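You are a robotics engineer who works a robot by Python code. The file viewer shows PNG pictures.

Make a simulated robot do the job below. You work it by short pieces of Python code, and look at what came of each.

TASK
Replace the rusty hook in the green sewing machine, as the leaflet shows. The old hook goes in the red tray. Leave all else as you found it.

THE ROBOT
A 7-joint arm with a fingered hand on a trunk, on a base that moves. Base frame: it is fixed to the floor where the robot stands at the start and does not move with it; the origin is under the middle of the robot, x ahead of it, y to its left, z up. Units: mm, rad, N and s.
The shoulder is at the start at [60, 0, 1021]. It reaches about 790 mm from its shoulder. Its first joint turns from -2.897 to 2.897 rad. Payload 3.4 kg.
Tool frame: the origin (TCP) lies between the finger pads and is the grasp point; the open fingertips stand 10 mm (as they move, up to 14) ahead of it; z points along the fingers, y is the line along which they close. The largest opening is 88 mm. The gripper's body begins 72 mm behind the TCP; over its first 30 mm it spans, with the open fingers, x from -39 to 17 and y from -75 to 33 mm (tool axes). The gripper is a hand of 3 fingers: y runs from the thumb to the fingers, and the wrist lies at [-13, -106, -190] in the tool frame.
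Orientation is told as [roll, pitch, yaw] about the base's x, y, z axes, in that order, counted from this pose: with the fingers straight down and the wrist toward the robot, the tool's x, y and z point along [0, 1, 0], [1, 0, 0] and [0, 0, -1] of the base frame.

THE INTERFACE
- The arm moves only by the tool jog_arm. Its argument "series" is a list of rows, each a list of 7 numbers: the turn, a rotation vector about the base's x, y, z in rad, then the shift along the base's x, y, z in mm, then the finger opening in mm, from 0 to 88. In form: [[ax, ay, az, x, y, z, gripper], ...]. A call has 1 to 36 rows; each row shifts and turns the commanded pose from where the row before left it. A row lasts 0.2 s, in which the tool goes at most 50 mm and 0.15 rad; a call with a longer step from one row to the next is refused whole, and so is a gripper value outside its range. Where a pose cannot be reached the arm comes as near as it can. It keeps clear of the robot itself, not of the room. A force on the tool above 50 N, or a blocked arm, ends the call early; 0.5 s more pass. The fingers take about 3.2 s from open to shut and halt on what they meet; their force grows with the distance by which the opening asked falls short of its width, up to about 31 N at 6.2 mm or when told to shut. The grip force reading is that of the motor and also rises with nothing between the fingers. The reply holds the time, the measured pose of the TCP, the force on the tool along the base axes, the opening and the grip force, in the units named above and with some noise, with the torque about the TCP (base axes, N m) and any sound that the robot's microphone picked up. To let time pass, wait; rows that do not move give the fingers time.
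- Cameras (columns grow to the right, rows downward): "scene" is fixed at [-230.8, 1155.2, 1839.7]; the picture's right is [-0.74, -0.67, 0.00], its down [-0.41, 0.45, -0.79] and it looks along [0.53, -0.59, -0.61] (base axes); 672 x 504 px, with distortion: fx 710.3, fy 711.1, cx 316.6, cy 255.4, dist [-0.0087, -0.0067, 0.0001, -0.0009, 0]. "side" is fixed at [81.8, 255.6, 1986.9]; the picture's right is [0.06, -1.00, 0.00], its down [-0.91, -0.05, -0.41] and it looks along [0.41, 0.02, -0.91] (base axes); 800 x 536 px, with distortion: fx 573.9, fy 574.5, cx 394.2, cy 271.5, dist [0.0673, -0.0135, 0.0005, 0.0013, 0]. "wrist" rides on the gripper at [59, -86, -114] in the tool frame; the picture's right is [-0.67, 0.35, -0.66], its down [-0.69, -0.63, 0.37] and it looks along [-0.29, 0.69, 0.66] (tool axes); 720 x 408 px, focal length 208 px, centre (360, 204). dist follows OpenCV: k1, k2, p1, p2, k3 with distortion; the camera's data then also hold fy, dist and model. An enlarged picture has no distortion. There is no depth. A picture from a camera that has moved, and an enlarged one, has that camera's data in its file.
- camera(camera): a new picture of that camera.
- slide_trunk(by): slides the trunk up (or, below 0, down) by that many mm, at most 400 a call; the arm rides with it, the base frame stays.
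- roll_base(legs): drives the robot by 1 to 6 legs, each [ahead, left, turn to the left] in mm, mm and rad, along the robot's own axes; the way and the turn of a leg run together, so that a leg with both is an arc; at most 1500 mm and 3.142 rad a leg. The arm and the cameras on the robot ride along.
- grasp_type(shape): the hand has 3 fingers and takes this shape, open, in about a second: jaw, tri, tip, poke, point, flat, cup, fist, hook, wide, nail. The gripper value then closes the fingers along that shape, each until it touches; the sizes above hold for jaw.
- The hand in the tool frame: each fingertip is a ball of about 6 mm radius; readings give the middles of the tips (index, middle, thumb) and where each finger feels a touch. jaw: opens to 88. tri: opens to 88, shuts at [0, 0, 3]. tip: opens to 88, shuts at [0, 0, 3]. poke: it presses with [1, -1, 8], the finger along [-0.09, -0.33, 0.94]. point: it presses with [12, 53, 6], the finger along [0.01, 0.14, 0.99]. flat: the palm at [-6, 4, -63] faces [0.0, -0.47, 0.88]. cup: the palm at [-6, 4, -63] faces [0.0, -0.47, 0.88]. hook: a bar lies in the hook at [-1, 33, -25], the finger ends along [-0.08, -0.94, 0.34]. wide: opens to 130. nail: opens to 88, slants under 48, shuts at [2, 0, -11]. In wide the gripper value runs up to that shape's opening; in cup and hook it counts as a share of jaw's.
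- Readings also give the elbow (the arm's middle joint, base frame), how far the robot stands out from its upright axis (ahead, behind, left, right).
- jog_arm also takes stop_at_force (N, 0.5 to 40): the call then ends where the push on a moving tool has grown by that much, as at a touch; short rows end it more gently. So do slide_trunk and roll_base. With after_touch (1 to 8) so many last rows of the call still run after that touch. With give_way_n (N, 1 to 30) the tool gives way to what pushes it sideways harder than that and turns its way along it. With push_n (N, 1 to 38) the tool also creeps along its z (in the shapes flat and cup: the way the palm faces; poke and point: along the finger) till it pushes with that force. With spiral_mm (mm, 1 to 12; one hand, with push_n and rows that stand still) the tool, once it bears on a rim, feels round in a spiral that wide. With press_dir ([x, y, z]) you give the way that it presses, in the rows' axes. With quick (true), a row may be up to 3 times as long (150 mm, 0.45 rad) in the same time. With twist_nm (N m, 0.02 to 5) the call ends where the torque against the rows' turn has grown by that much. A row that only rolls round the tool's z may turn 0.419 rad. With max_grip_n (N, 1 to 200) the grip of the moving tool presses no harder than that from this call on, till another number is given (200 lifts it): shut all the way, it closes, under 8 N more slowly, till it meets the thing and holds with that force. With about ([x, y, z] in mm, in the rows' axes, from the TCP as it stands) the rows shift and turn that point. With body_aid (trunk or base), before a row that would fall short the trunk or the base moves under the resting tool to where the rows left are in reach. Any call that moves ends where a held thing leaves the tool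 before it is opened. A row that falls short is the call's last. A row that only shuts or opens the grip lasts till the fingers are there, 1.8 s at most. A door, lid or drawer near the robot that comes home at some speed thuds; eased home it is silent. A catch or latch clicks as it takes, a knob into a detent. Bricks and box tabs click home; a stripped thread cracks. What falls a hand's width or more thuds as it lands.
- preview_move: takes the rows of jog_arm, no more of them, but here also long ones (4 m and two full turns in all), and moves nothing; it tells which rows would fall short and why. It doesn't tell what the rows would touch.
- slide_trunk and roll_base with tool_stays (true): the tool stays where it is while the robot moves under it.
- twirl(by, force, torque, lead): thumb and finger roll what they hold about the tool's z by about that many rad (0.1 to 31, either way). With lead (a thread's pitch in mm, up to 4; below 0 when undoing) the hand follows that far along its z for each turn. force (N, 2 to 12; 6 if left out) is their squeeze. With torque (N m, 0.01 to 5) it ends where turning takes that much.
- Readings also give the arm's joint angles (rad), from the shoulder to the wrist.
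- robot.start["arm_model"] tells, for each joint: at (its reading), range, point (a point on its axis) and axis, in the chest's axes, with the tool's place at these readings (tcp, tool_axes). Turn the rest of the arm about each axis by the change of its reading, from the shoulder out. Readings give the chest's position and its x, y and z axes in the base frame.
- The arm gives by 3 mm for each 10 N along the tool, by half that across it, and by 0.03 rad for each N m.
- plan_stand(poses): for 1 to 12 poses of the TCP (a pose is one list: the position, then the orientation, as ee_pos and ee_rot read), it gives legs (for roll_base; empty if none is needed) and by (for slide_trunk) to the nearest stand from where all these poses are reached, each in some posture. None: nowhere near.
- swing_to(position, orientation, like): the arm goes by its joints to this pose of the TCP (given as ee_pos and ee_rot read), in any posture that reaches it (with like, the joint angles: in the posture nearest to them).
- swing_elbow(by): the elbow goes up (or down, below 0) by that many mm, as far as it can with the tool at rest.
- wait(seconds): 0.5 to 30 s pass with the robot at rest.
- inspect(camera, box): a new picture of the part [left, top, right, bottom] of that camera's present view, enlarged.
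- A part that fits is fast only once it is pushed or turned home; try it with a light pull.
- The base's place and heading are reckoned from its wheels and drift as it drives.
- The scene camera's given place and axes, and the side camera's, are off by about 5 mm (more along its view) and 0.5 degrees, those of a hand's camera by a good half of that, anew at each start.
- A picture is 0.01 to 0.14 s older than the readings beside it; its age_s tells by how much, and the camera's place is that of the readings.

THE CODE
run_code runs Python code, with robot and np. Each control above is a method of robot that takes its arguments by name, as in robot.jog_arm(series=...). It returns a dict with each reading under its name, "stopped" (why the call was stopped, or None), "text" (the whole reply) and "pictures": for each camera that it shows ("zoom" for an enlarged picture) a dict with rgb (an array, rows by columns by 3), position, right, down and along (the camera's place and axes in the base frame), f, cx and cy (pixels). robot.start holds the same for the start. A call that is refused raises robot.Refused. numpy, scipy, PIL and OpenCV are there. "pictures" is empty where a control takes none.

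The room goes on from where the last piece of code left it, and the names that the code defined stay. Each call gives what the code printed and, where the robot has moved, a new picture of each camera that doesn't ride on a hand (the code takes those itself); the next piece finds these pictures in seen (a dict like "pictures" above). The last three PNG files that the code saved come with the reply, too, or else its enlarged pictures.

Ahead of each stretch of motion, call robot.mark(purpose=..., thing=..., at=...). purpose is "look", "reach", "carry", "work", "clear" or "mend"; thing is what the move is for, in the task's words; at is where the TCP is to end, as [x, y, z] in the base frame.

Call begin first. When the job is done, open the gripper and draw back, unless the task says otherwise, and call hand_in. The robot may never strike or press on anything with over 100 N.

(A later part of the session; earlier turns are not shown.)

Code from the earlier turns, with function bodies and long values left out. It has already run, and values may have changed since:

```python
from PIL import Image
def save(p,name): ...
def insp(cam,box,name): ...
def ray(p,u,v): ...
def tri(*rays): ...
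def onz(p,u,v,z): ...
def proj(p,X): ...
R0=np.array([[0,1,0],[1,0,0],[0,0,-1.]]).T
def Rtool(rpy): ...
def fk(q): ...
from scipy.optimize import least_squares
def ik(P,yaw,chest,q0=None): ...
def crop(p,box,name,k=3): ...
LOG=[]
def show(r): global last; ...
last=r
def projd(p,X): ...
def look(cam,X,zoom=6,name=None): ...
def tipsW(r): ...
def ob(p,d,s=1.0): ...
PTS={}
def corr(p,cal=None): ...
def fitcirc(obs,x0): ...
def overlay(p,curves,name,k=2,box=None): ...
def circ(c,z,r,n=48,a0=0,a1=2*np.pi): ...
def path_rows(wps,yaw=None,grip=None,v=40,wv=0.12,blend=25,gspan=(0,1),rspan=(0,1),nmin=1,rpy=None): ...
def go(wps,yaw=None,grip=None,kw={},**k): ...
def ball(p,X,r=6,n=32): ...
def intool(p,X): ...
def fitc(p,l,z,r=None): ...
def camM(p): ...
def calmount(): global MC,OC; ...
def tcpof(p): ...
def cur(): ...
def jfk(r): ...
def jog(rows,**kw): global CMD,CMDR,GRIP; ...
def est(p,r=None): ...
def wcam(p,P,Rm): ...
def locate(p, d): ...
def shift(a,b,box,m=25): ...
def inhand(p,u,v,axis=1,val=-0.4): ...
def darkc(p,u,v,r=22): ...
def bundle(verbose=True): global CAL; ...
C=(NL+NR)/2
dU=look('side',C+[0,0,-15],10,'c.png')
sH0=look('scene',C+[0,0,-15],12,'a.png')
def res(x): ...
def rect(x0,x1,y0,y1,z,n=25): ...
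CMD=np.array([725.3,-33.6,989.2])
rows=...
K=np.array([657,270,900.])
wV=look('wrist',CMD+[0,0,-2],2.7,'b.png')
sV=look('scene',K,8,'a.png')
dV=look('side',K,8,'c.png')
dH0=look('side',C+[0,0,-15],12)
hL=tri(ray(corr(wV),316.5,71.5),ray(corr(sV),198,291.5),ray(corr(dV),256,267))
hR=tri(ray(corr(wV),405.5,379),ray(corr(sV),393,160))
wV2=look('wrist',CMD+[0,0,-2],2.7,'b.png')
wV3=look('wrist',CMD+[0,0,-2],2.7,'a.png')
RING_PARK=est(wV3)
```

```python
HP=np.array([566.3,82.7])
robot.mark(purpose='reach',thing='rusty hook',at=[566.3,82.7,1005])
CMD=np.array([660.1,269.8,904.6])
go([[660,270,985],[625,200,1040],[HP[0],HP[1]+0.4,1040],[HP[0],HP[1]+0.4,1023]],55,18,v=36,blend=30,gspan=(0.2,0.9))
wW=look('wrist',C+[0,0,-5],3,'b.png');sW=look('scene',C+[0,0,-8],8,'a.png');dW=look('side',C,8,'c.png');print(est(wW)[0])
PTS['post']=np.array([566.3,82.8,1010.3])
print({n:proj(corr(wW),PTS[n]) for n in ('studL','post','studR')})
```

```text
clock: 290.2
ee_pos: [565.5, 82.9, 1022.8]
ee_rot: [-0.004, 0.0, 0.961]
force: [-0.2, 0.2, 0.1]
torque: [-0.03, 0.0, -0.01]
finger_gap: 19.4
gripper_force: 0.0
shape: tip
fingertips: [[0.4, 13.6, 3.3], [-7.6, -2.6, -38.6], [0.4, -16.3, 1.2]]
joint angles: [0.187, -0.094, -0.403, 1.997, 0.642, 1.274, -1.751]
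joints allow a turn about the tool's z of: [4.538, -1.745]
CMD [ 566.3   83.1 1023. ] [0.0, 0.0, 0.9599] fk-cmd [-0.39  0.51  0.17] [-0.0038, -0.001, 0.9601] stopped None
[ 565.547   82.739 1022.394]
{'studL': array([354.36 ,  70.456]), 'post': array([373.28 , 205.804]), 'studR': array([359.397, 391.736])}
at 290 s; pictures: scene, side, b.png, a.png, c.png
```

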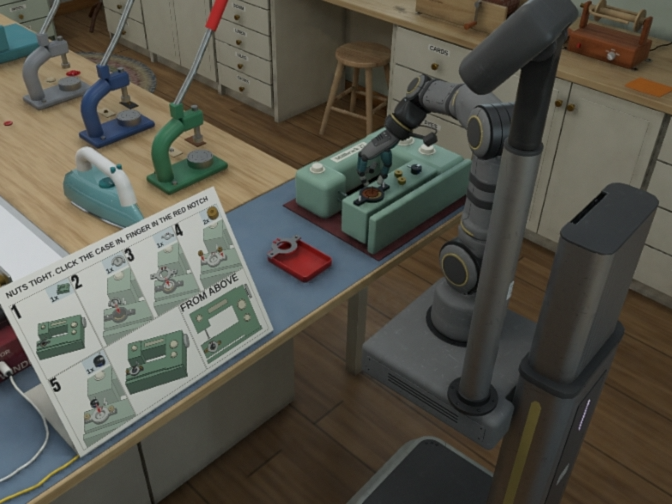

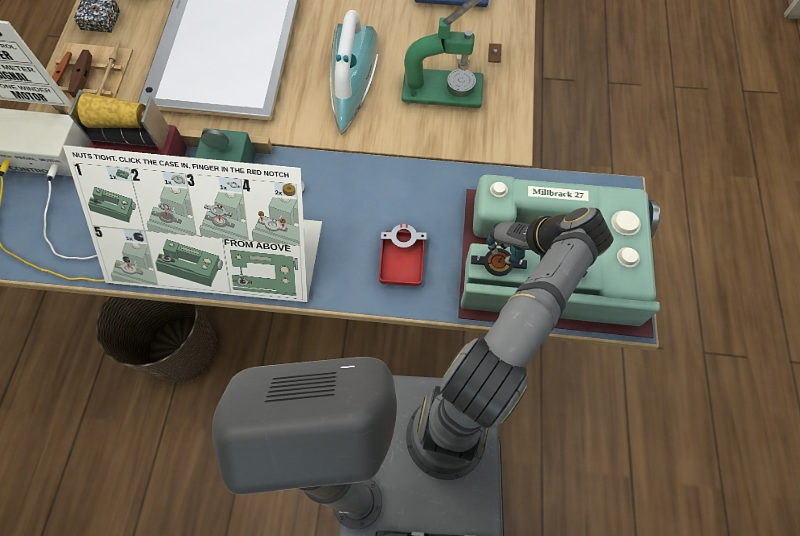

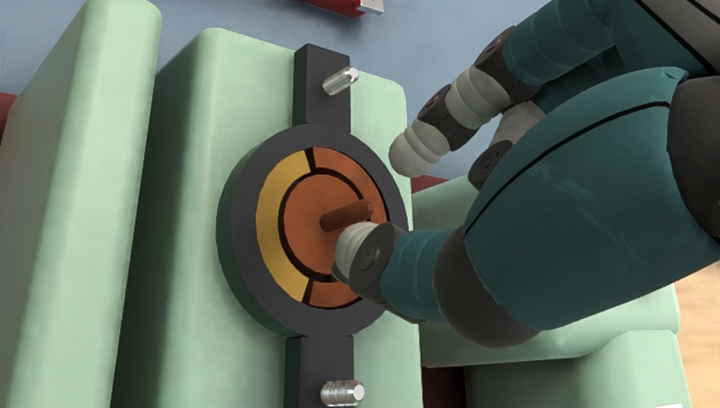

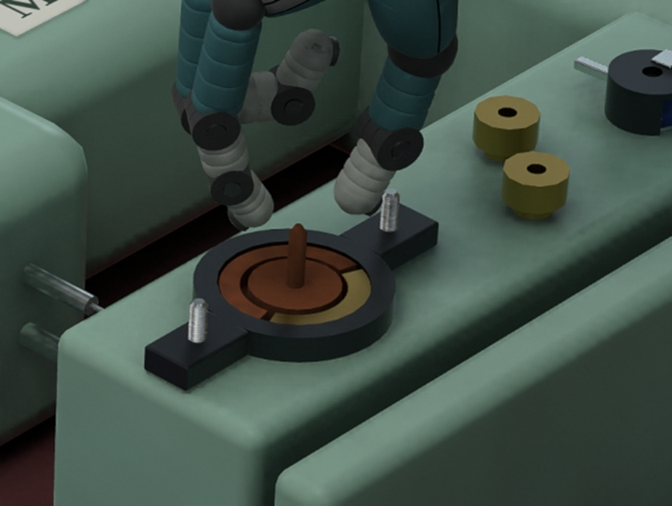

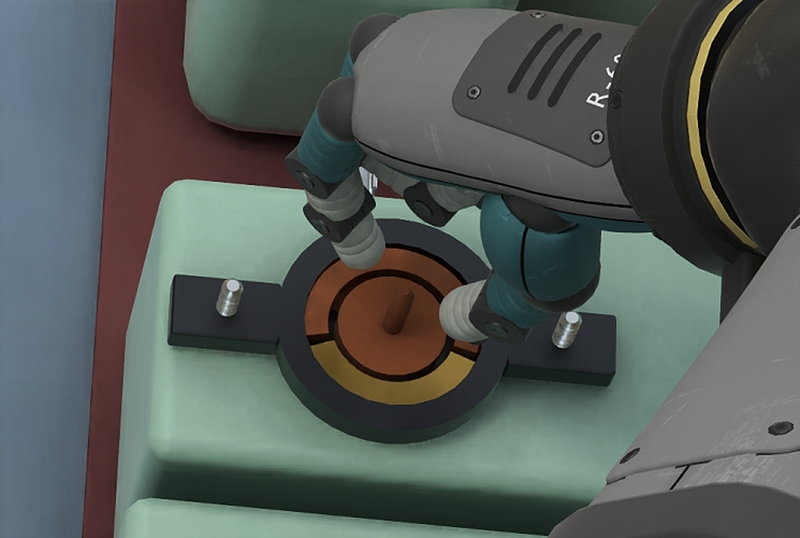

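```python
ob(wW,dict(studL=(354.5,74),studR=(359,392.5)),1.0);ob(dW,dict(studL=(234,285),studR=(572,317.5)),0.7);ob(sW,dict(studL=(199,301),studR=(391,193)),1.0);ob(dH0,dict(studR=(666,303)),1.0);ob(dU,dict(studL=(202,254)),1.0)
bundle(False);print({n:PTS[n] for n in ('studL','studR','nutL','nutR')})
P_,R_=locate(wW,dict(studL=(354.5,74),studR=(359,392.5),post=(371,206.5)));print(P_)
CMD=0.7*P_+0.3*CMD
go([[HP[0]+0.3,HP[1]+0.3,1005]],55,14,v=8)
wX=look('wrist',C+[0,0,-8],3,'b.png');dX=look('side',C,8,'c.png');print(est(wX)[0]);print({n:proj(corr(wX),PTS[n]) for n in ('studL','post','studR')})
```

```text
cal/sig [ 0.  -0.2 -0.3 -0.1  0.9 -0.  -0.  -0.3 -0.3  0.6 -0.1  0.3 -0.5 -0.3  1.2 -0.3  1.1  0.1  0.3  0.2 -0.1]
rms 0.4694146706648256 []
{'studL': array([ 568.952,  122.193, 1002.877]), 'studR': array([ 564.924,   42.368, 1002.847]), 'nutL': array([ 568.908,  122.615, 1009.184]), 'nutR': array([ 564.743,   42.594, 1009.611])}
est [ 565.547   82.739 1022.394] corr [-0.143 -0.144 -0.023] res 0.7
[ 565.403   82.595 1022.371]
clock: 291.3
ee_pos: [566.6, 84.0, 1004.5]
ee_rot: [-0.004, 0.0, 0.961]
force: [-0.7, -0.1, 0.3]
torque: [0.0, 0.03, -0.01]
finger_gap: 14.9
gripper_force: 0.1
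shape: tip
fingertips: [[-0.6, 12.1, 2.9], [-6.6, -2.7, -40.4], [0.5, -12.1, 2.4]]
joint angles: [0.185, -0.073, -0.405, 2.035, 0.66, 1.23, -1.792]
joints allow a turn about the tool's z of: [4.538, -1.745]
CMD [ 566.6   83.  1005. ] [0.0, 0.0, 0.9599] fk-cmd [0.52 1.55 0.42] [-0.0051, 0.0007, 0.9616] stopped None
[ 566.785   83.912 1004.756]
{'studL': array([359.518,  61.465]), 'post': array([384.75 , 204.269]), 'studR': array([374.097, 408.369])}
at 291 s; pictures: scene, side, b.png, c.png
```

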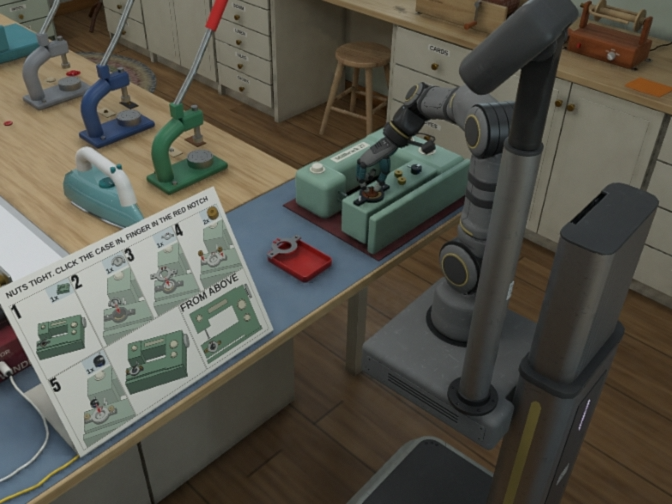

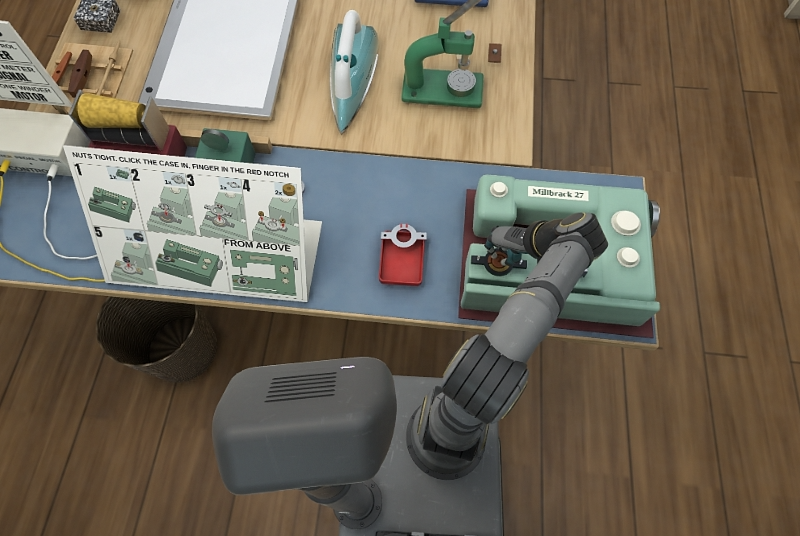

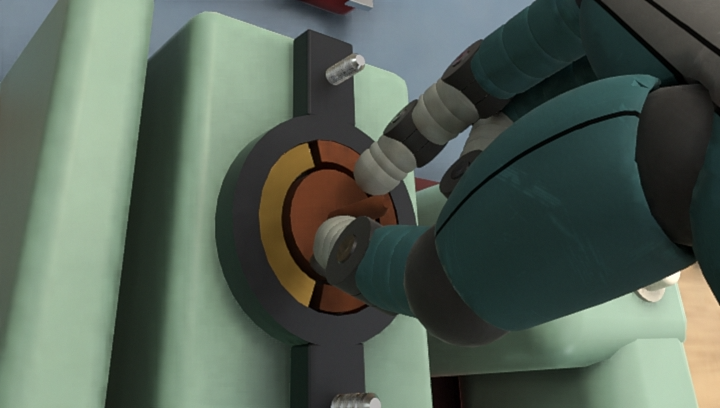

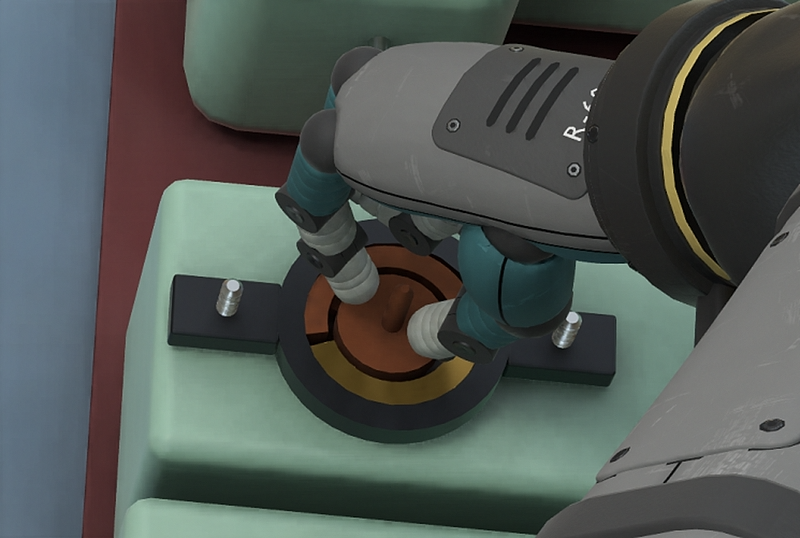

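```python
jog([[0,0,0,0,-0.4,0,0],[0,0,0,0,0,0,0],[0,0,0,0,0,0,0],[0,0,0,0,0,0,0],[0,0,0,0,0,0,0]],max_grip_n=10)
wX2=look('wrist',C+[0,0,-8],3)
if last['gripper_force']>4:
    robot.mark(purpose='carry',thing='rusty hook',at=[590,270,904])
    jog([[0,0,0,0,0,d,0] for d in (1,2,3,4,6,6,4)],stop_at_force=8)
wY=look('wrist',CMD+[0,0,-8],3,'b.png');sY=look('scene',C+[0,0,-8],8,'a.png');dY=look('side',C,8,'c.png');print(est(wY)[0])
```

```text
clock: 293.3
ee_pos: [563.6, 83.8, 1006.1]
ee_rot: [-0.004, 0.0, 0.961]
force: [-5.0, 1.8, 2.0]
mean force: [-3.66, 1.46, 1.55]
torque: [0.02, 0.01, -0.01]
finger_gap: 0.0
gripper_force: 10.3
shape: tip
fingertips: [[1.4, 3.7, 3.5], [-7.0, -3.6, -48.2], [-0.2, -5.7, 1.5]]
joint angles: [0.185, -0.075, -0.405, 2.035, 0.658, 1.234, -1.789]
joints allow a turn about the tool's z of: [4.538, -1.745]
CMD [ 566.6   82.6 1005. ] [0.0, 0.0, 0.9599] fk-cmd [-1.27  2.36  0.24] [-0.0029, 0.0006, 0.9624] stopped None
clock: 295.5
ee_pos: [566.0, 83.1, 1030.4]
ee_rot: [-0.004, 0.0, 0.961]
force: [0.3, 0.8, -0.3]
torque: [-0.05, 0.01, 0.01]
finger_gap: 0.0
gripper_force: 2.9
shape: tip
fingertips: [[2.9, 3.5, 2.5], [-7.3, -0.6, -49.7], [-1.0, -2.1, 1.3]]
joint angles: [0.183, -0.099, -0.4, 1.974, 0.634, 1.293, -1.73]
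joints allow a turn about the tool's z of: [4.189, -1.745]
CMD [ 566.6   82.6 1031. ] [0.0, 0.0, 0.9599] fk-cmd [ 0.51  0.44 -0.84] [-0.0041, 0.0008, 0.9633] stopped None
[ 566.183   82.81  1030.3  ]
at 295 s; pictures: scene, side, b.png, a.png, c.png
```

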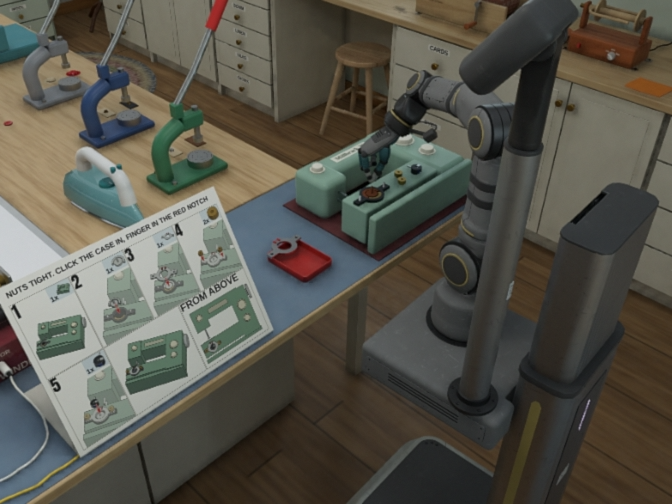

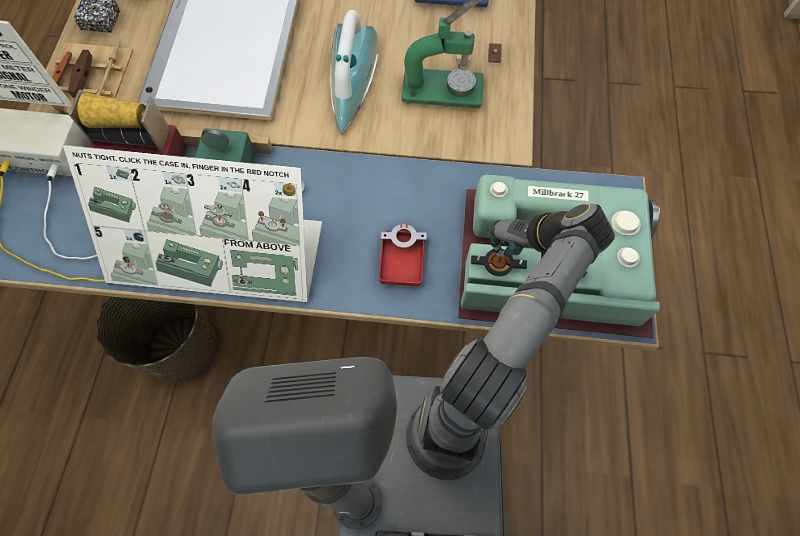

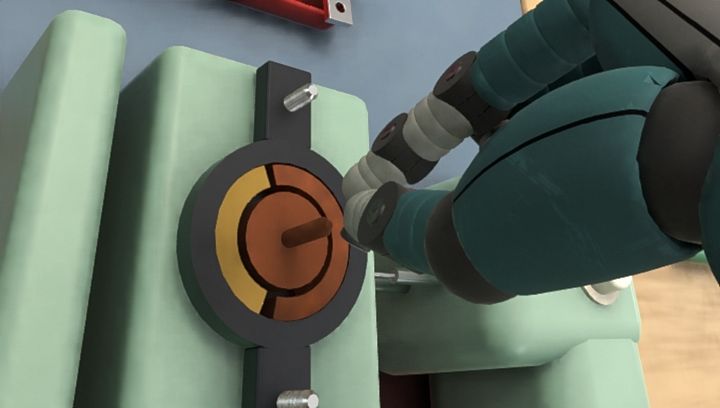

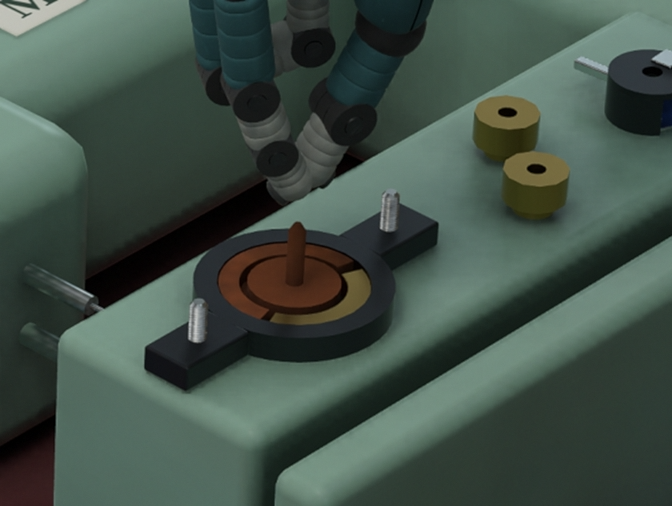

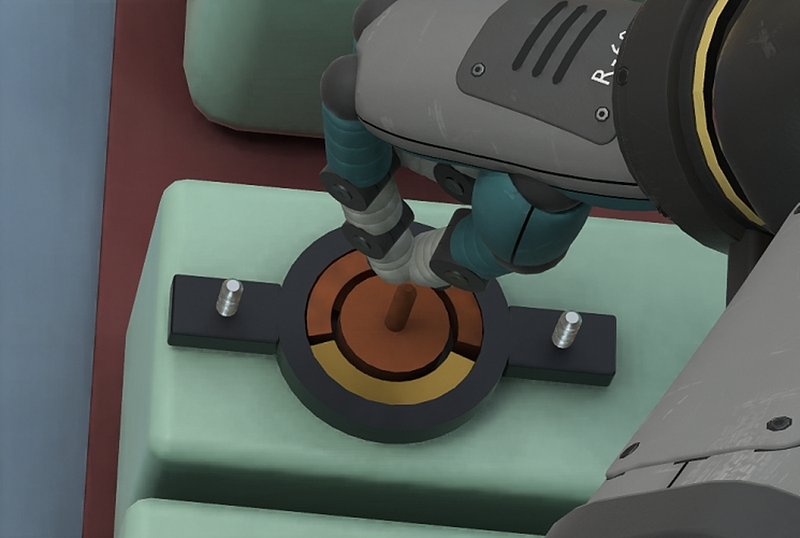

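```python
im=np.hstack([wX['rgb'][110:320,260:460],wX2['rgb'][110:320,260:460]]);Image.fromarray(im).resize((1400,735),Image.BICUBIC).save('a.png')
print(est(wX2,LOG[-2])[0],tcpof(wX2)[0],tcpof(wX)[0])
print(wX['cx'],wX['cy'],wX2['cx'],wX2['cy'])
for r in LOG:
    if 'touch' in r: print(r['gripper_force'],r['finger_gap'],r['fingertips'][0],r['fingertips'][2],r['touch'])
```

```text
[ 564.339   84.333 1005.41 ] [ 564.482   85.043 1005.188] [ 567.036   83.982 1004.65 ]
390.0 81.0 384.0 75.0
0.1 36.0 [0.7, 23.8, 3.7] [0.0, -25.1, 1.7] [[3.3, 25.9, 10.4], None, None]
15.6 23.1 [0.3, 15.5, 3.3] [0.0, -16.1, 1.8] [[0.9, 12.4, 2.6], None, [0.5, -11.1, 1.7]]
16.1 19.7 [-0.3, 16.1, 2.7] [0.0, -16.1, 1.8] [[-0.6, 12.6, 2.6], None, [-1.1, -12.0, 2.5]]
16.3 19.6 [-0.3, 16.1, 2.7] [0.0, -16.1, 1.8] [[-0.3, 13.0, 3.4], None, [-1.3, -11.8, 2.5]]
8.5 11.1 [-0.1, 12.2, 3.4] [-0.9, -14.0, 2.3] [[0.5, 7.8, 4.3], None, [-1.0, -8.7, 2.5]]
7.7 12.7 [0.4, 10.5, 4.1] [0.9, -13.9, 2.6] [[0.6, 7.9, 3.0], None, [0.5, -9.1, 2.3]]
7.4 12.7 [0.4, 10.5, 4.1] [0.9, -13.9, 2.6] [[0.4, 8.1, 4.2], None, [1.3, -8.9, 2.0]]
0.2 21.8 [0.3, 17.2, 4.4] [0.5, -17.5, 2.7] [None, None, [3.0, -21.5, 10.6]]
0.1 17.5 [0.0, 15.7, 2.9] [0.3, -13.1, 3.0] [[1.2, 10.8, 2.7], None, [0.0, -7.3, 2.2]]
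8.3 9.8 [0.4, 12.2, 4.0] [-0.3, -13.5, 2.5] [[0.5, 8.7, 2.9], None, [-0.1, -9.1, 3.0]]
8.2 9.8 [0.4, 12.2, 4.0] [-0.3, -13.5, 2.5] [[0.3, 7.6, 4.3], None, [-0.1, -9.0, 3.1]]
7.9 9.8 [0.4, 12.2, 4.0] [-0.3, -13.5, 2.5] [[-0.4, 8.0, 4.3], None, [0.0, -8.1, 3.5]]
7.9 9.8 [0.4, 12.2, 4.0] [-0.3, -13.5, 2.5] [[0.1, 8.0, 4.3], None, [-0.2, -9.9, 2.6]]
9.5 50.2 [0.0, 28.8, 2.7] [1.0, -32.4, 2.7] [[-0.1, 25.8, 3.9], None, [0.0, -29.2, 2.5]]
9.9 49.9 [0.0, 28.8, 2.7] [0.8, -33.0, 2.9] [[0.2, 26.1, 3.0], None, [1.2, -28.7, 3.2]]
10.4 49.9 [0.0, 28.8, 2.7] [0.2, -33.0, 2.7] [[0.0, 26.3, 2.7], None, [1.2, -29.9, 3.1]]
9.9 49.7 [0.0, 28.8, 2.7] [0.2, -33.0, 2.7] [[0.2, 26.1, 3.5], None, [-0.5, -29.7, 2.3]]
10.1 49.7 [0.0, 28.8, 2.7] [0.2, -33.0, 2.7] [[1.3, 28.9, 5.7], None, [-0.2, -29.0, 2.9]]
10.2 49.7 [0.0, 28.8, 2.7] [0.2, -33.0, 2.7] [[-1.0, 26.5, 3.0], None, [0.1, -29.3, 2.6]]
10.2 49.7 [0.0, 28.8, 2.7] [0.2, -33.0, 2.7] [[-0.2, 26.2, 2.7], None, [0.9, -28.7, 2.2]]
at 295 s; pictures: a.png
```

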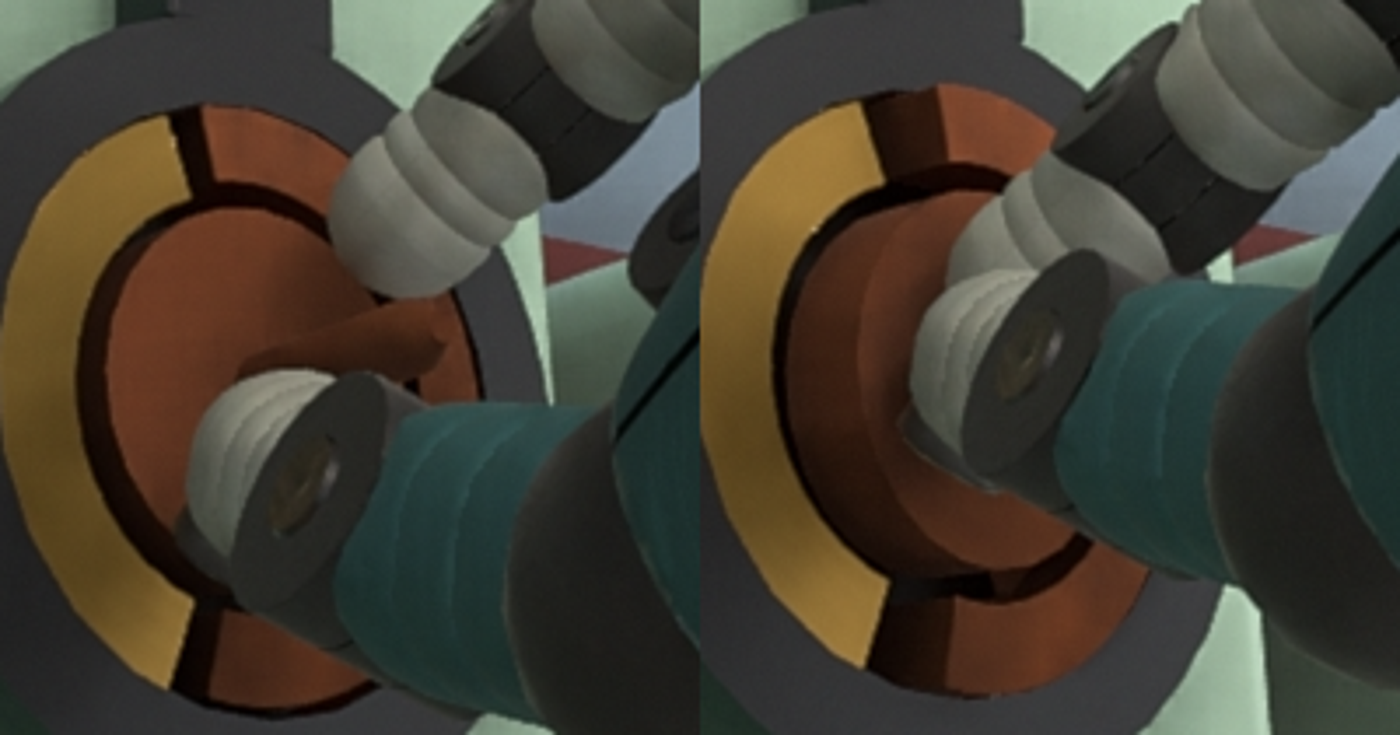

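```python
X,e=tri(ray(corr(dY),410,289.5),ray(corr(sY),298,224),ray(corr(wY),328,225.5));print(X,e)
HP=np.array([566.7,82.3]);PTS['post']=np.array([566.7,82.3,1010.3])
tx=np.array([-np.sin(.96),np.cos(.96)]);ty=np.array([np.cos(.96),np.sin(.96)])
T_=HP-0.4*tx+0.5*ty;print(T_)
CMD=np.array([566.3,82.9,1030.6])
robot.mark(purpose='mend',thing='rusty hook',at=[T_[0],T_[1],1004.5])
jog([[0,0,0,0,0,0,15]]+[r_[:6]+[15] for r_ in path_rows([[T_[0],T_[1],1004.5]],55,0,v=8)]+[[0,0,0,0,0,0,9],[0,0,0,0,0,0,9]],max_grip_n=5)
wX=look('wrist',C+[0,0,-8],6,'b.png');dX=look('side',C,12,'c.png');sX=look('scene',C,12,'a.png');print(est(wX)[0]);print({n:proj(corr(wX),PTS[n]) for n in ('post',)})
```

```text
[ 566.636   81.899 1009.876] [0.2534618247455546, 0.4837922014962575, 0.4837258824451061]
[567.314  82.48 ]
clock: 299.0
ee_pos: [567.2, 80.9, 1003.6]
ee_rot: [-0.004, 0.0, 0.961]
force: [0.1, 0.6, -0.2]
mean force: [-0.1, -0.1, -0.1]
torque: [0.03, -0.01, 0.01]
finger_gap: 6.4
gripper_force: 0.1
shape: tip
fingertips: [[1.0, 10.7, 4.8], [-8.2, -3.2, -39.8], [-0.3, -11.1, 3.8]]
joint angles: [0.187, -0.066, -0.407, 2.03, 0.661, 1.232, -1.796]
joints allow a turn about the tool's z of: [4.538, -1.745]
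CMD [ 567.31   82.48 1004.5 ] [0.0, 0.0, 0.9599] fk-cmd [ 0.8  -1.04 -1.1 ] [-0.0044, 0.002, 0.9615] stopped None
[ 567.618   81.053 1003.849]
{'post': array([409.309, 206.136])}
at 299 s; pictures: scene, side, b.png, c.png, a.png
```

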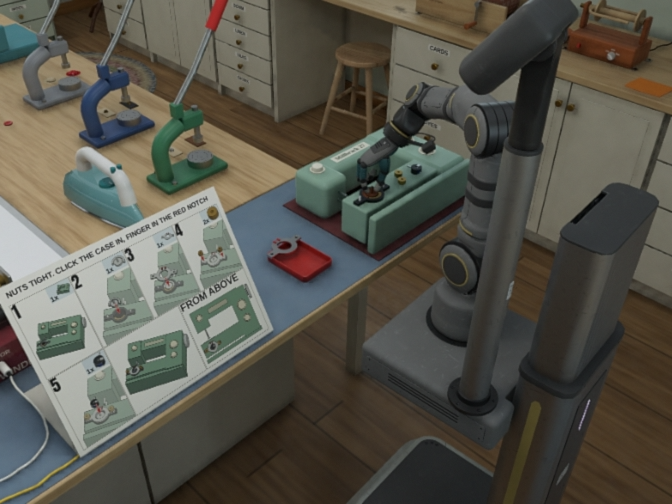

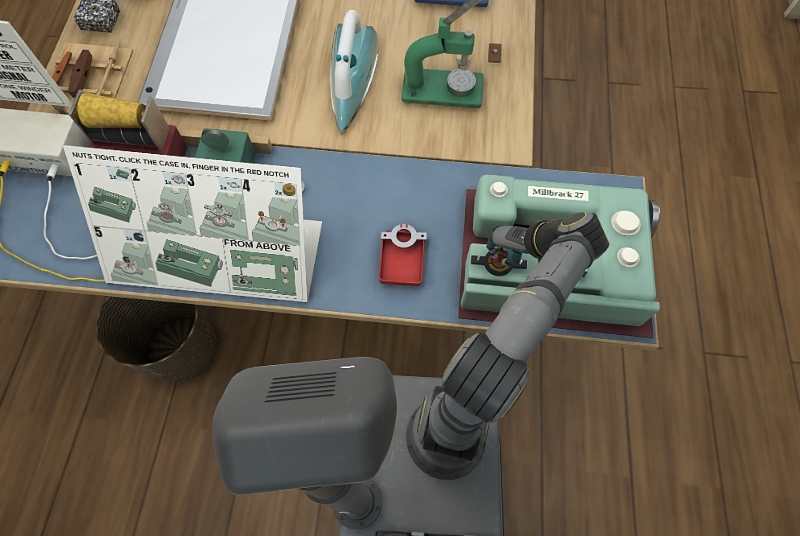

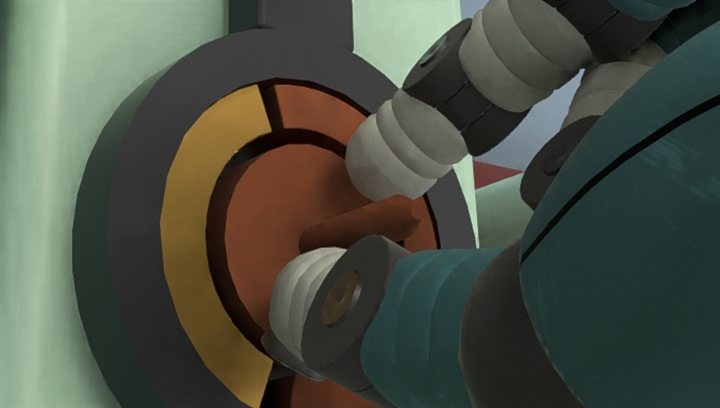

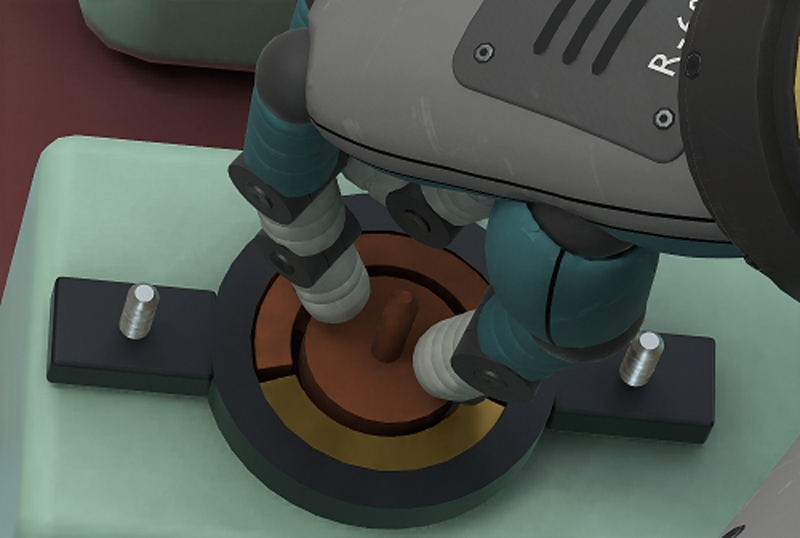

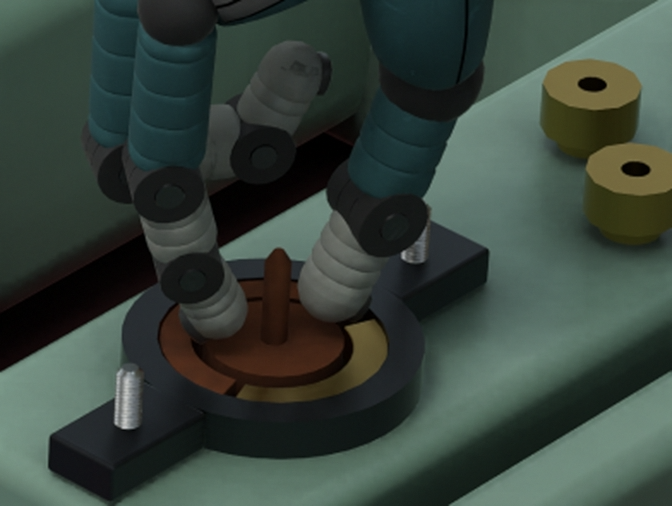

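```python
def fitball(obs,x0,r0=5.3):
    rs=[ray(corr(p),u,v) for p,l in obs for u,v in l]
    s=least_squares(lambda x:[np.linalg.norm(np.cross(x[:3]-o,d))-x[3] for o,d in rs],[*x0,r0]);return s.x,np.abs(s.fun).max()
top,e1=tri(ray(corr(dX),404,296),ray(corr(sX),279,250));base,e2=tri(ray(corr(dX),388,347),ray(corr(sX),274,335));print(top,base,e1,e2)
PTS['post']=top;PTS['pbase']=base
P_,R_=locate(wX,dict(post=(416,208),pbase=(317,242)));wXc=wcam(wX,P_,R_);print(P_)
I=tri(ray(corr(dX),334,292),ray(corr(sX),217,309),ray(corr(wXc),386,161));Th=tri(ray(corr(dX),451,362),ray(corr(sX),333,288),ray(corr(wXc),326,301));print(I,Th)
Rt=R_.as_matrix()@R0
for n,X in [('index',I[0]),('thumb',Th[0]),('top',top),('base',base)]: print(n,Rt.T@(X-P_))
crop(dX,(260,230,520,430),'a.png',4);crop(sX,(150,230,410,430),'b.png',4)
```

```text
[ 566.833   82.374 1010.731] [567.056  81.82  991.84 ] [0.005196396450774501, 0.005196396450739606] [0.12371064994963107, 0.1237106499495117]
est [ 567.618   81.053 1003.849] corr [0.158 0.568 0.518] res 3.4
[ 567.776   81.621 1004.367]
(array([573.126,  91.352, 999.089]), [0.3946869117651513, 0.4232504641020452, 0.17504287864707826]) (array([ 560.605,   73.338, 1000.948]), [0.1917936361894767, 0.027550036457771324, 0.17989091158717996])
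index [ 1.216 11.043  5.266]
thumb [  1.156 -10.896   3.417]
top [ 1.168  0.074 -6.372]
base [ 0.775 -0.244 12.522]
at 299 s; pictures: a.png, b.png
```

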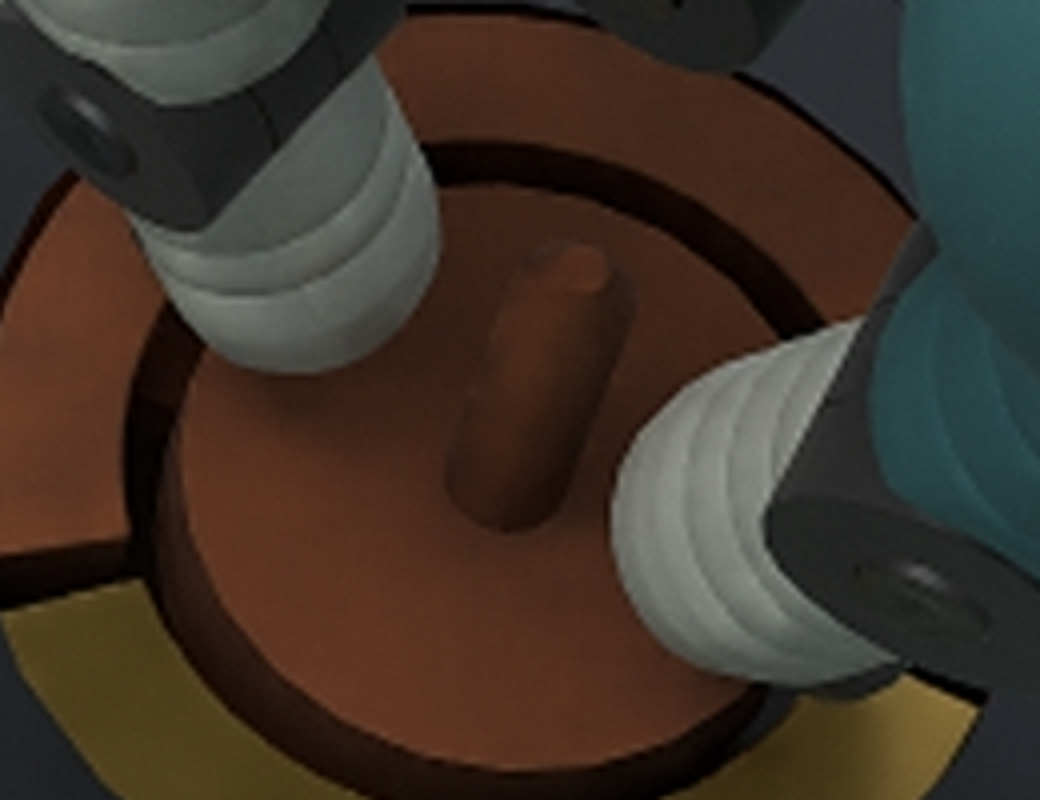

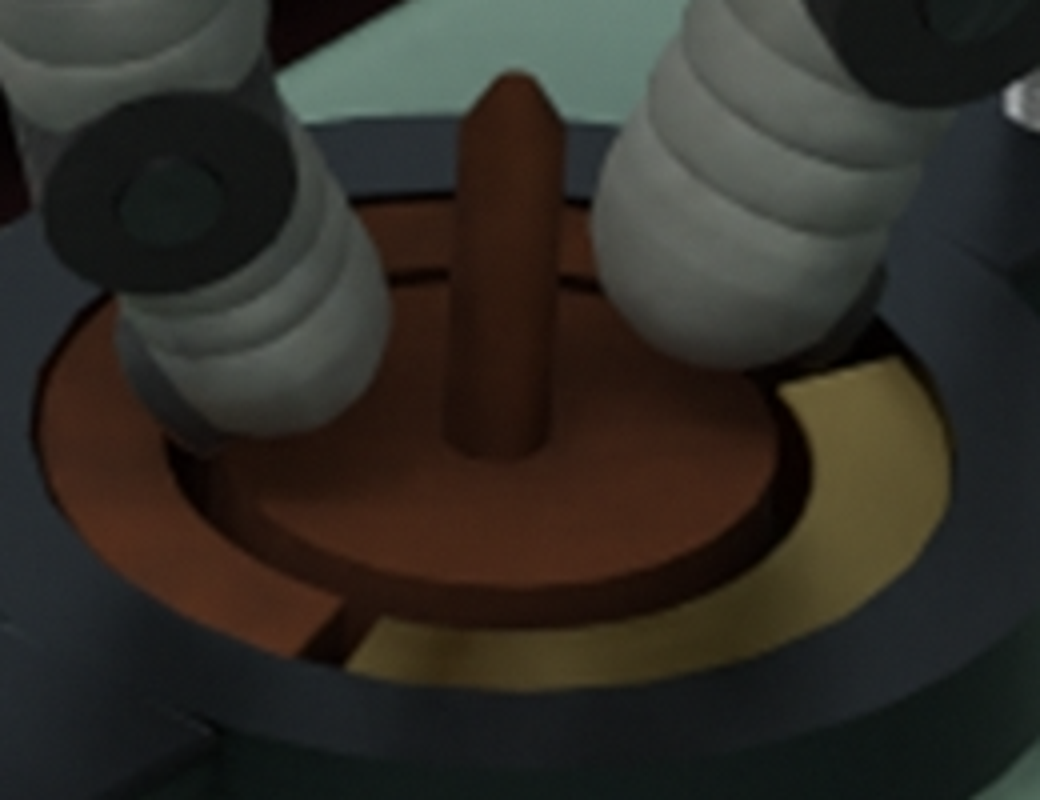

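```python
jog([[0,0,0,0,0,0,1.5]]*3,max_grip_n=5)
wX2=look('wrist',C+[0,0,-8],6,'b.png');dX2=look('side',C,12,'c.png');sX2=look('scene',C,12,'a.png');print(est(wX2)[0])
```

```text
clock: 300.6
ee_pos: [567.3, 80.9, 1003.6]
ee_rot: [-0.004, 0.0, 0.961]
force: [1.2, 0.1, 0.1]
mean force: [-0.08, 0.02, 0.32]
torque: [0.0, 0.02, 0.0]
finger_gap: 0.1
gripper_force: 3.3
shape: tip
fingertips: [[0.0, 6.2, 4.4], [-7.2, -3.0, -46.3], [0.3, -8.1, 2.9]]
touch: [[0.2, 2.5, 4.1], -, [1.7, -2.1, 2.8]]
joint angles: [0.187, -0.066, -0.407, 2.03, 0.663, 1.232, -1.796]
joints allow a turn about the tool's z of: [4.538, -1.745]
CMD [ 567.31   82.48 1004.5 ] [0.0, 0.0, 0.9599] fk-cmd [ 1.06 -0.78 -0.9 ] [-0.0043, 0.0002, 0.9607] stopped None
[ 567.744   81.138 1003.918]
at 301 s; pictures: scene, side, b.png, c.png, a.png
```

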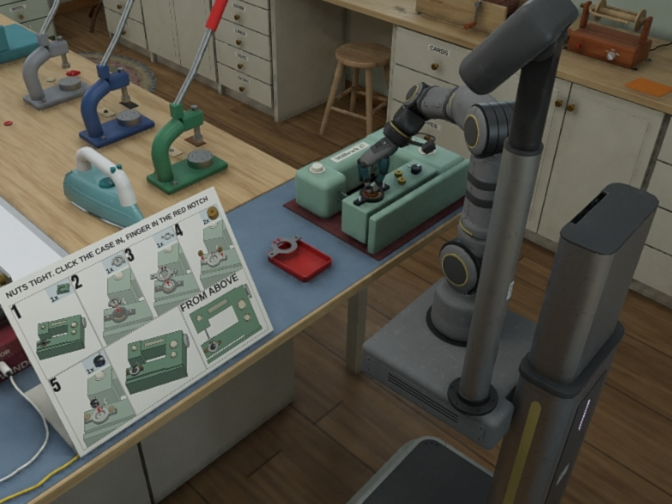

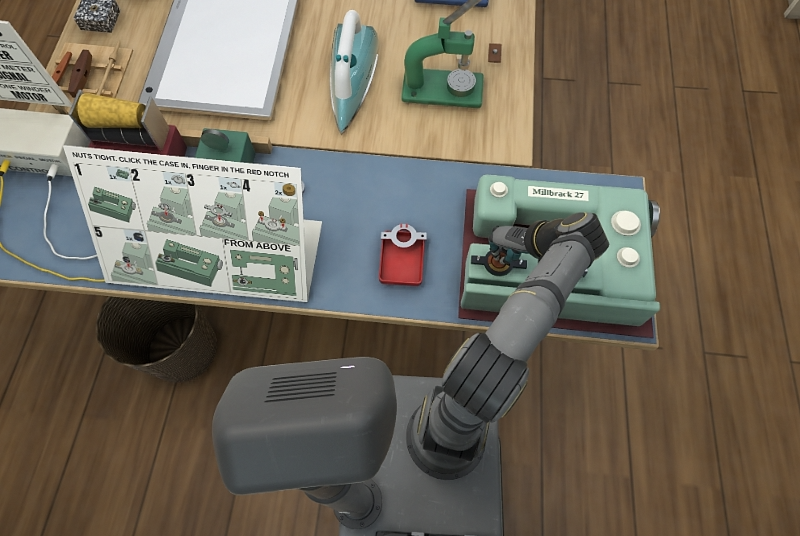

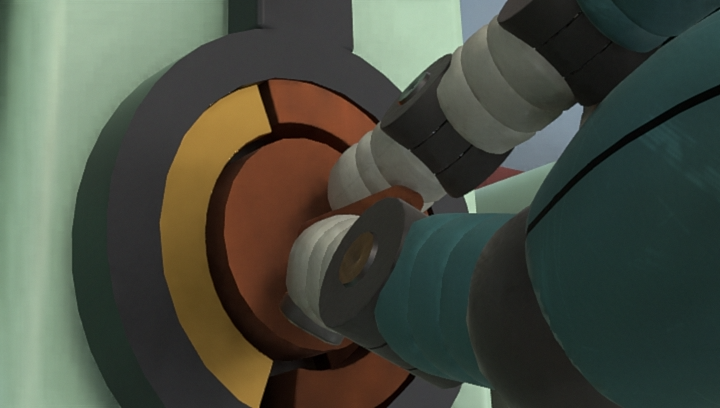

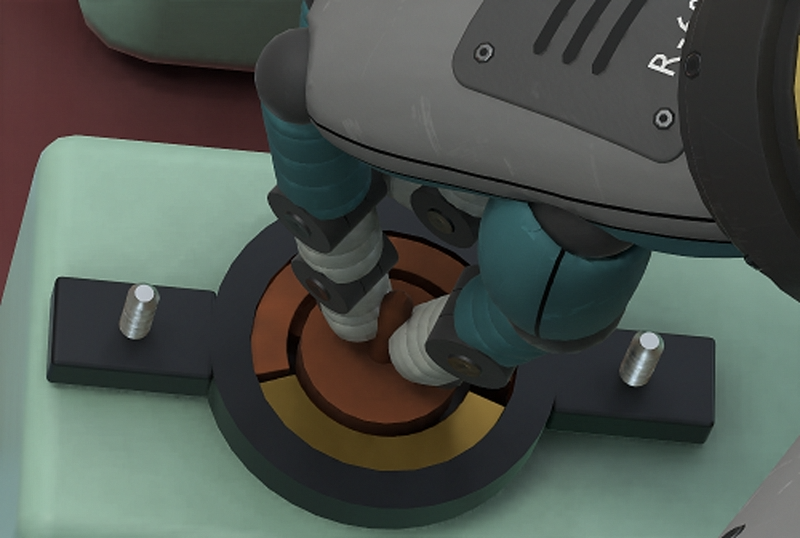

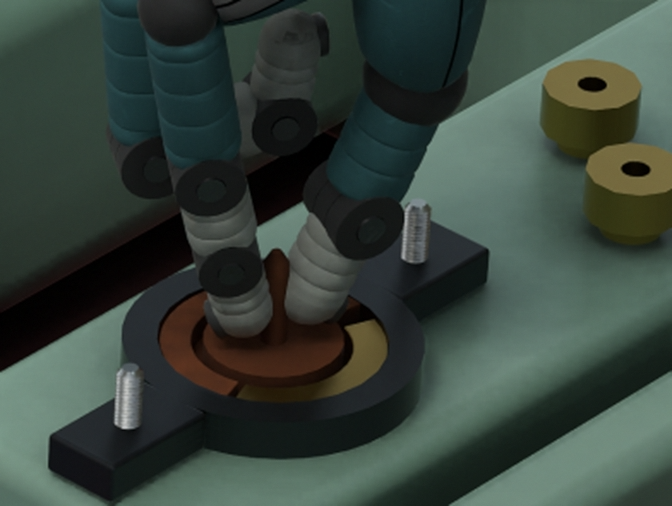

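```python
robot.mark(purpose='carry',thing='rusty hook',at=[590,270,903])
jog([[0,0,0,0,0,d,1.5] for d in (1,1.5,2,2.5,3,4,4,2)])
wY=look('wrist',CMD+[0,0,-8],4,'b.png');sY=look('scene',C,12,'a.png');dY=look('side',C,12,'c.png');print(est(wY)[0])
```

```text
clock: 302.5
ee_pos: [567.3, 82.9, 1024.6]
ee_rot: [-0.006, 0.0, 0.962]
force: [-0.5, -0.2, -0.2]
torque: [0.04, -0.03, 0.04]
finger_gap: 0.1
gripper_force: 3.2
shape: tip
fingertips: [[0.0, 6.2, 4.4], [-6.8, -2.9, -45.3], [0.3, -8.1, 2.9]]
touch: [[0.8, 2.8, 4.0], -, [1.2, -2.3, 2.1]]
joint angles: [0.185, -0.087, -0.401, 1.983, 0.642, 1.278, -1.745]
joints allow a turn about the tool's z of: [4.363, -1.745]
CMD [ 567.31   82.48 1024.5 ] [0.0, 0.0, 0.9599] fk-cmd [ 1.51 -0.44 -0.59] [-0.0047, 0.0009, 0.9612] stopped None
[ 568.065   82.042 1024.118]
at 303 s; pictures: scene, side, b.png, a.png, c.png
```

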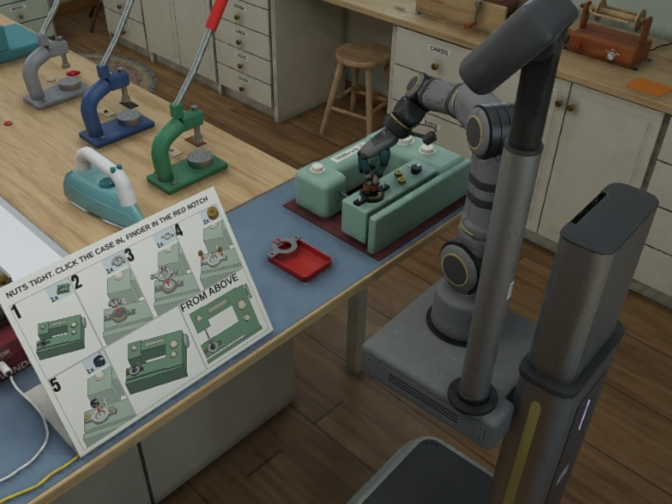

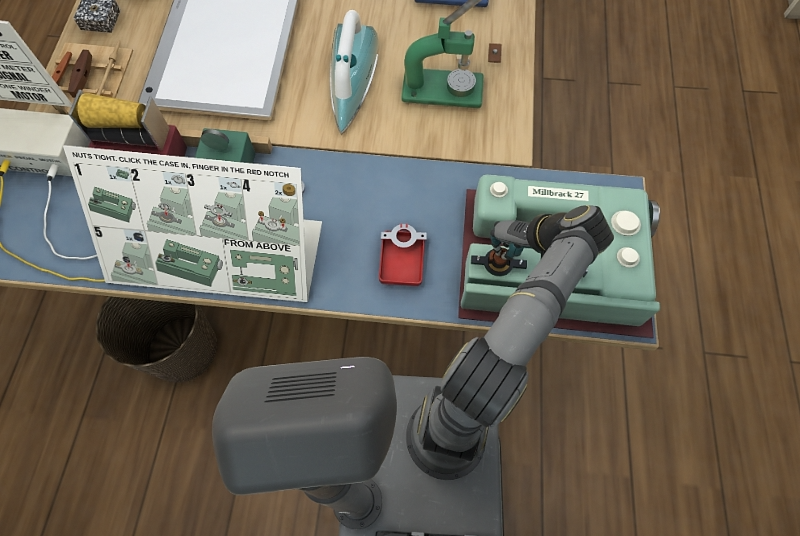

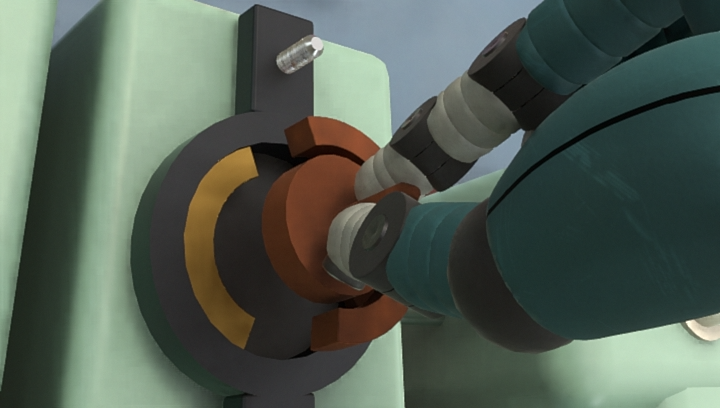

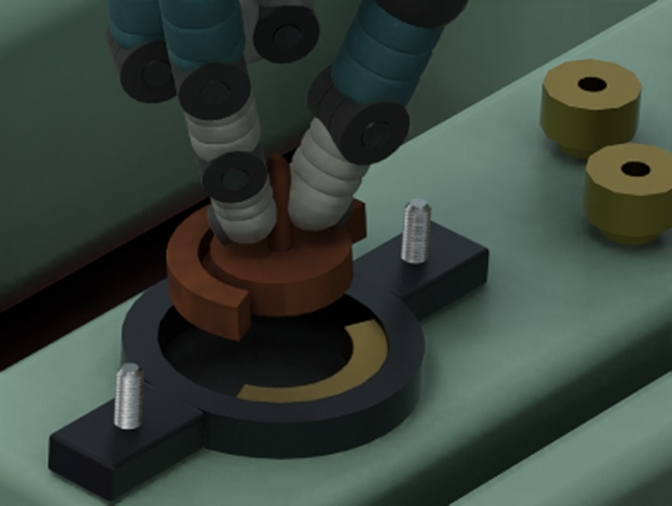

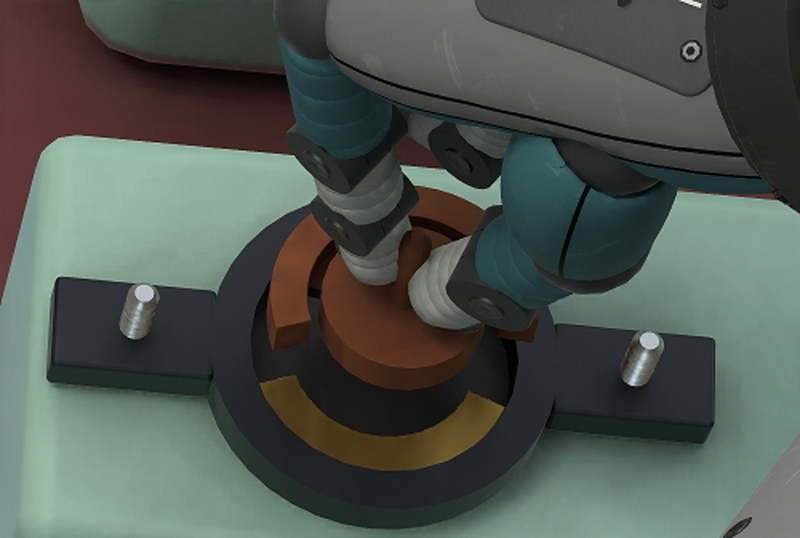

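```python
CMD=np.array([567.8,82.1,1024.2])
rows=path_rows([[568,82.3,1040],[590,270,1036],[590,270,909]],55,1.5,v=30,blend=45)
rows+=[[0,0,0,0,0,-d,1.5] for d in (2.5,1.5,1,0,0,0)]
print(robot.preview_move(series=rows)['text'])
jog(rows)
K=np.array([590,270,890.])
wZ=look('wrist',CMD+[0,0,-8],4,'b.png');sZ=look('scene',K,10,'a.png');dZ=look('side',K,8,'c.png');print(est(wZ)[0])
```

```text
every row is in reach
fingertips at the last pose, as now bent (base frame): [[592.0, 276.0, 901.0], [593.0, 264.0, 950.0], [585.0, 265.0, 902.0]]
clock: 306.6
ee_pos: [589.4, 271.3, 905.2]
ee_rot: [-0.006, -0.002, 0.962]
force: [-0.2, -0.3, 0.5]
mean force: [-0.21, -0.08, -0.41]
torque: [0.02, 0.02, 0.03]
finger_gap: 0.1
gripper_force: 4.0
shape: tip
fingertips: [[0.0, 6.2, 4.4], [-7.1, -3.3, -45.3], [0.3, -8.1, 2.9]]
touch: [[0.0, 2.5, 3.8], -, [1.2, -2.7, 3.3]]
joint angles: [-0.086, -0.002, -0.063, 2.321, 0.958, 0.627, -1.677]
joints allow a turn about the tool's z of: [0.524, -3.142]
CMD [590. 270. 904.] [0.0, 0.0, 0.9599] fk-cmd [ 1.01 -0.06  0.96] [-0.006, -0.0003, 0.9598] stopped None
[589.913 270.473 904.5  ]
at 307 s; pictures: scene, side, b.png, a.png, c.png
```

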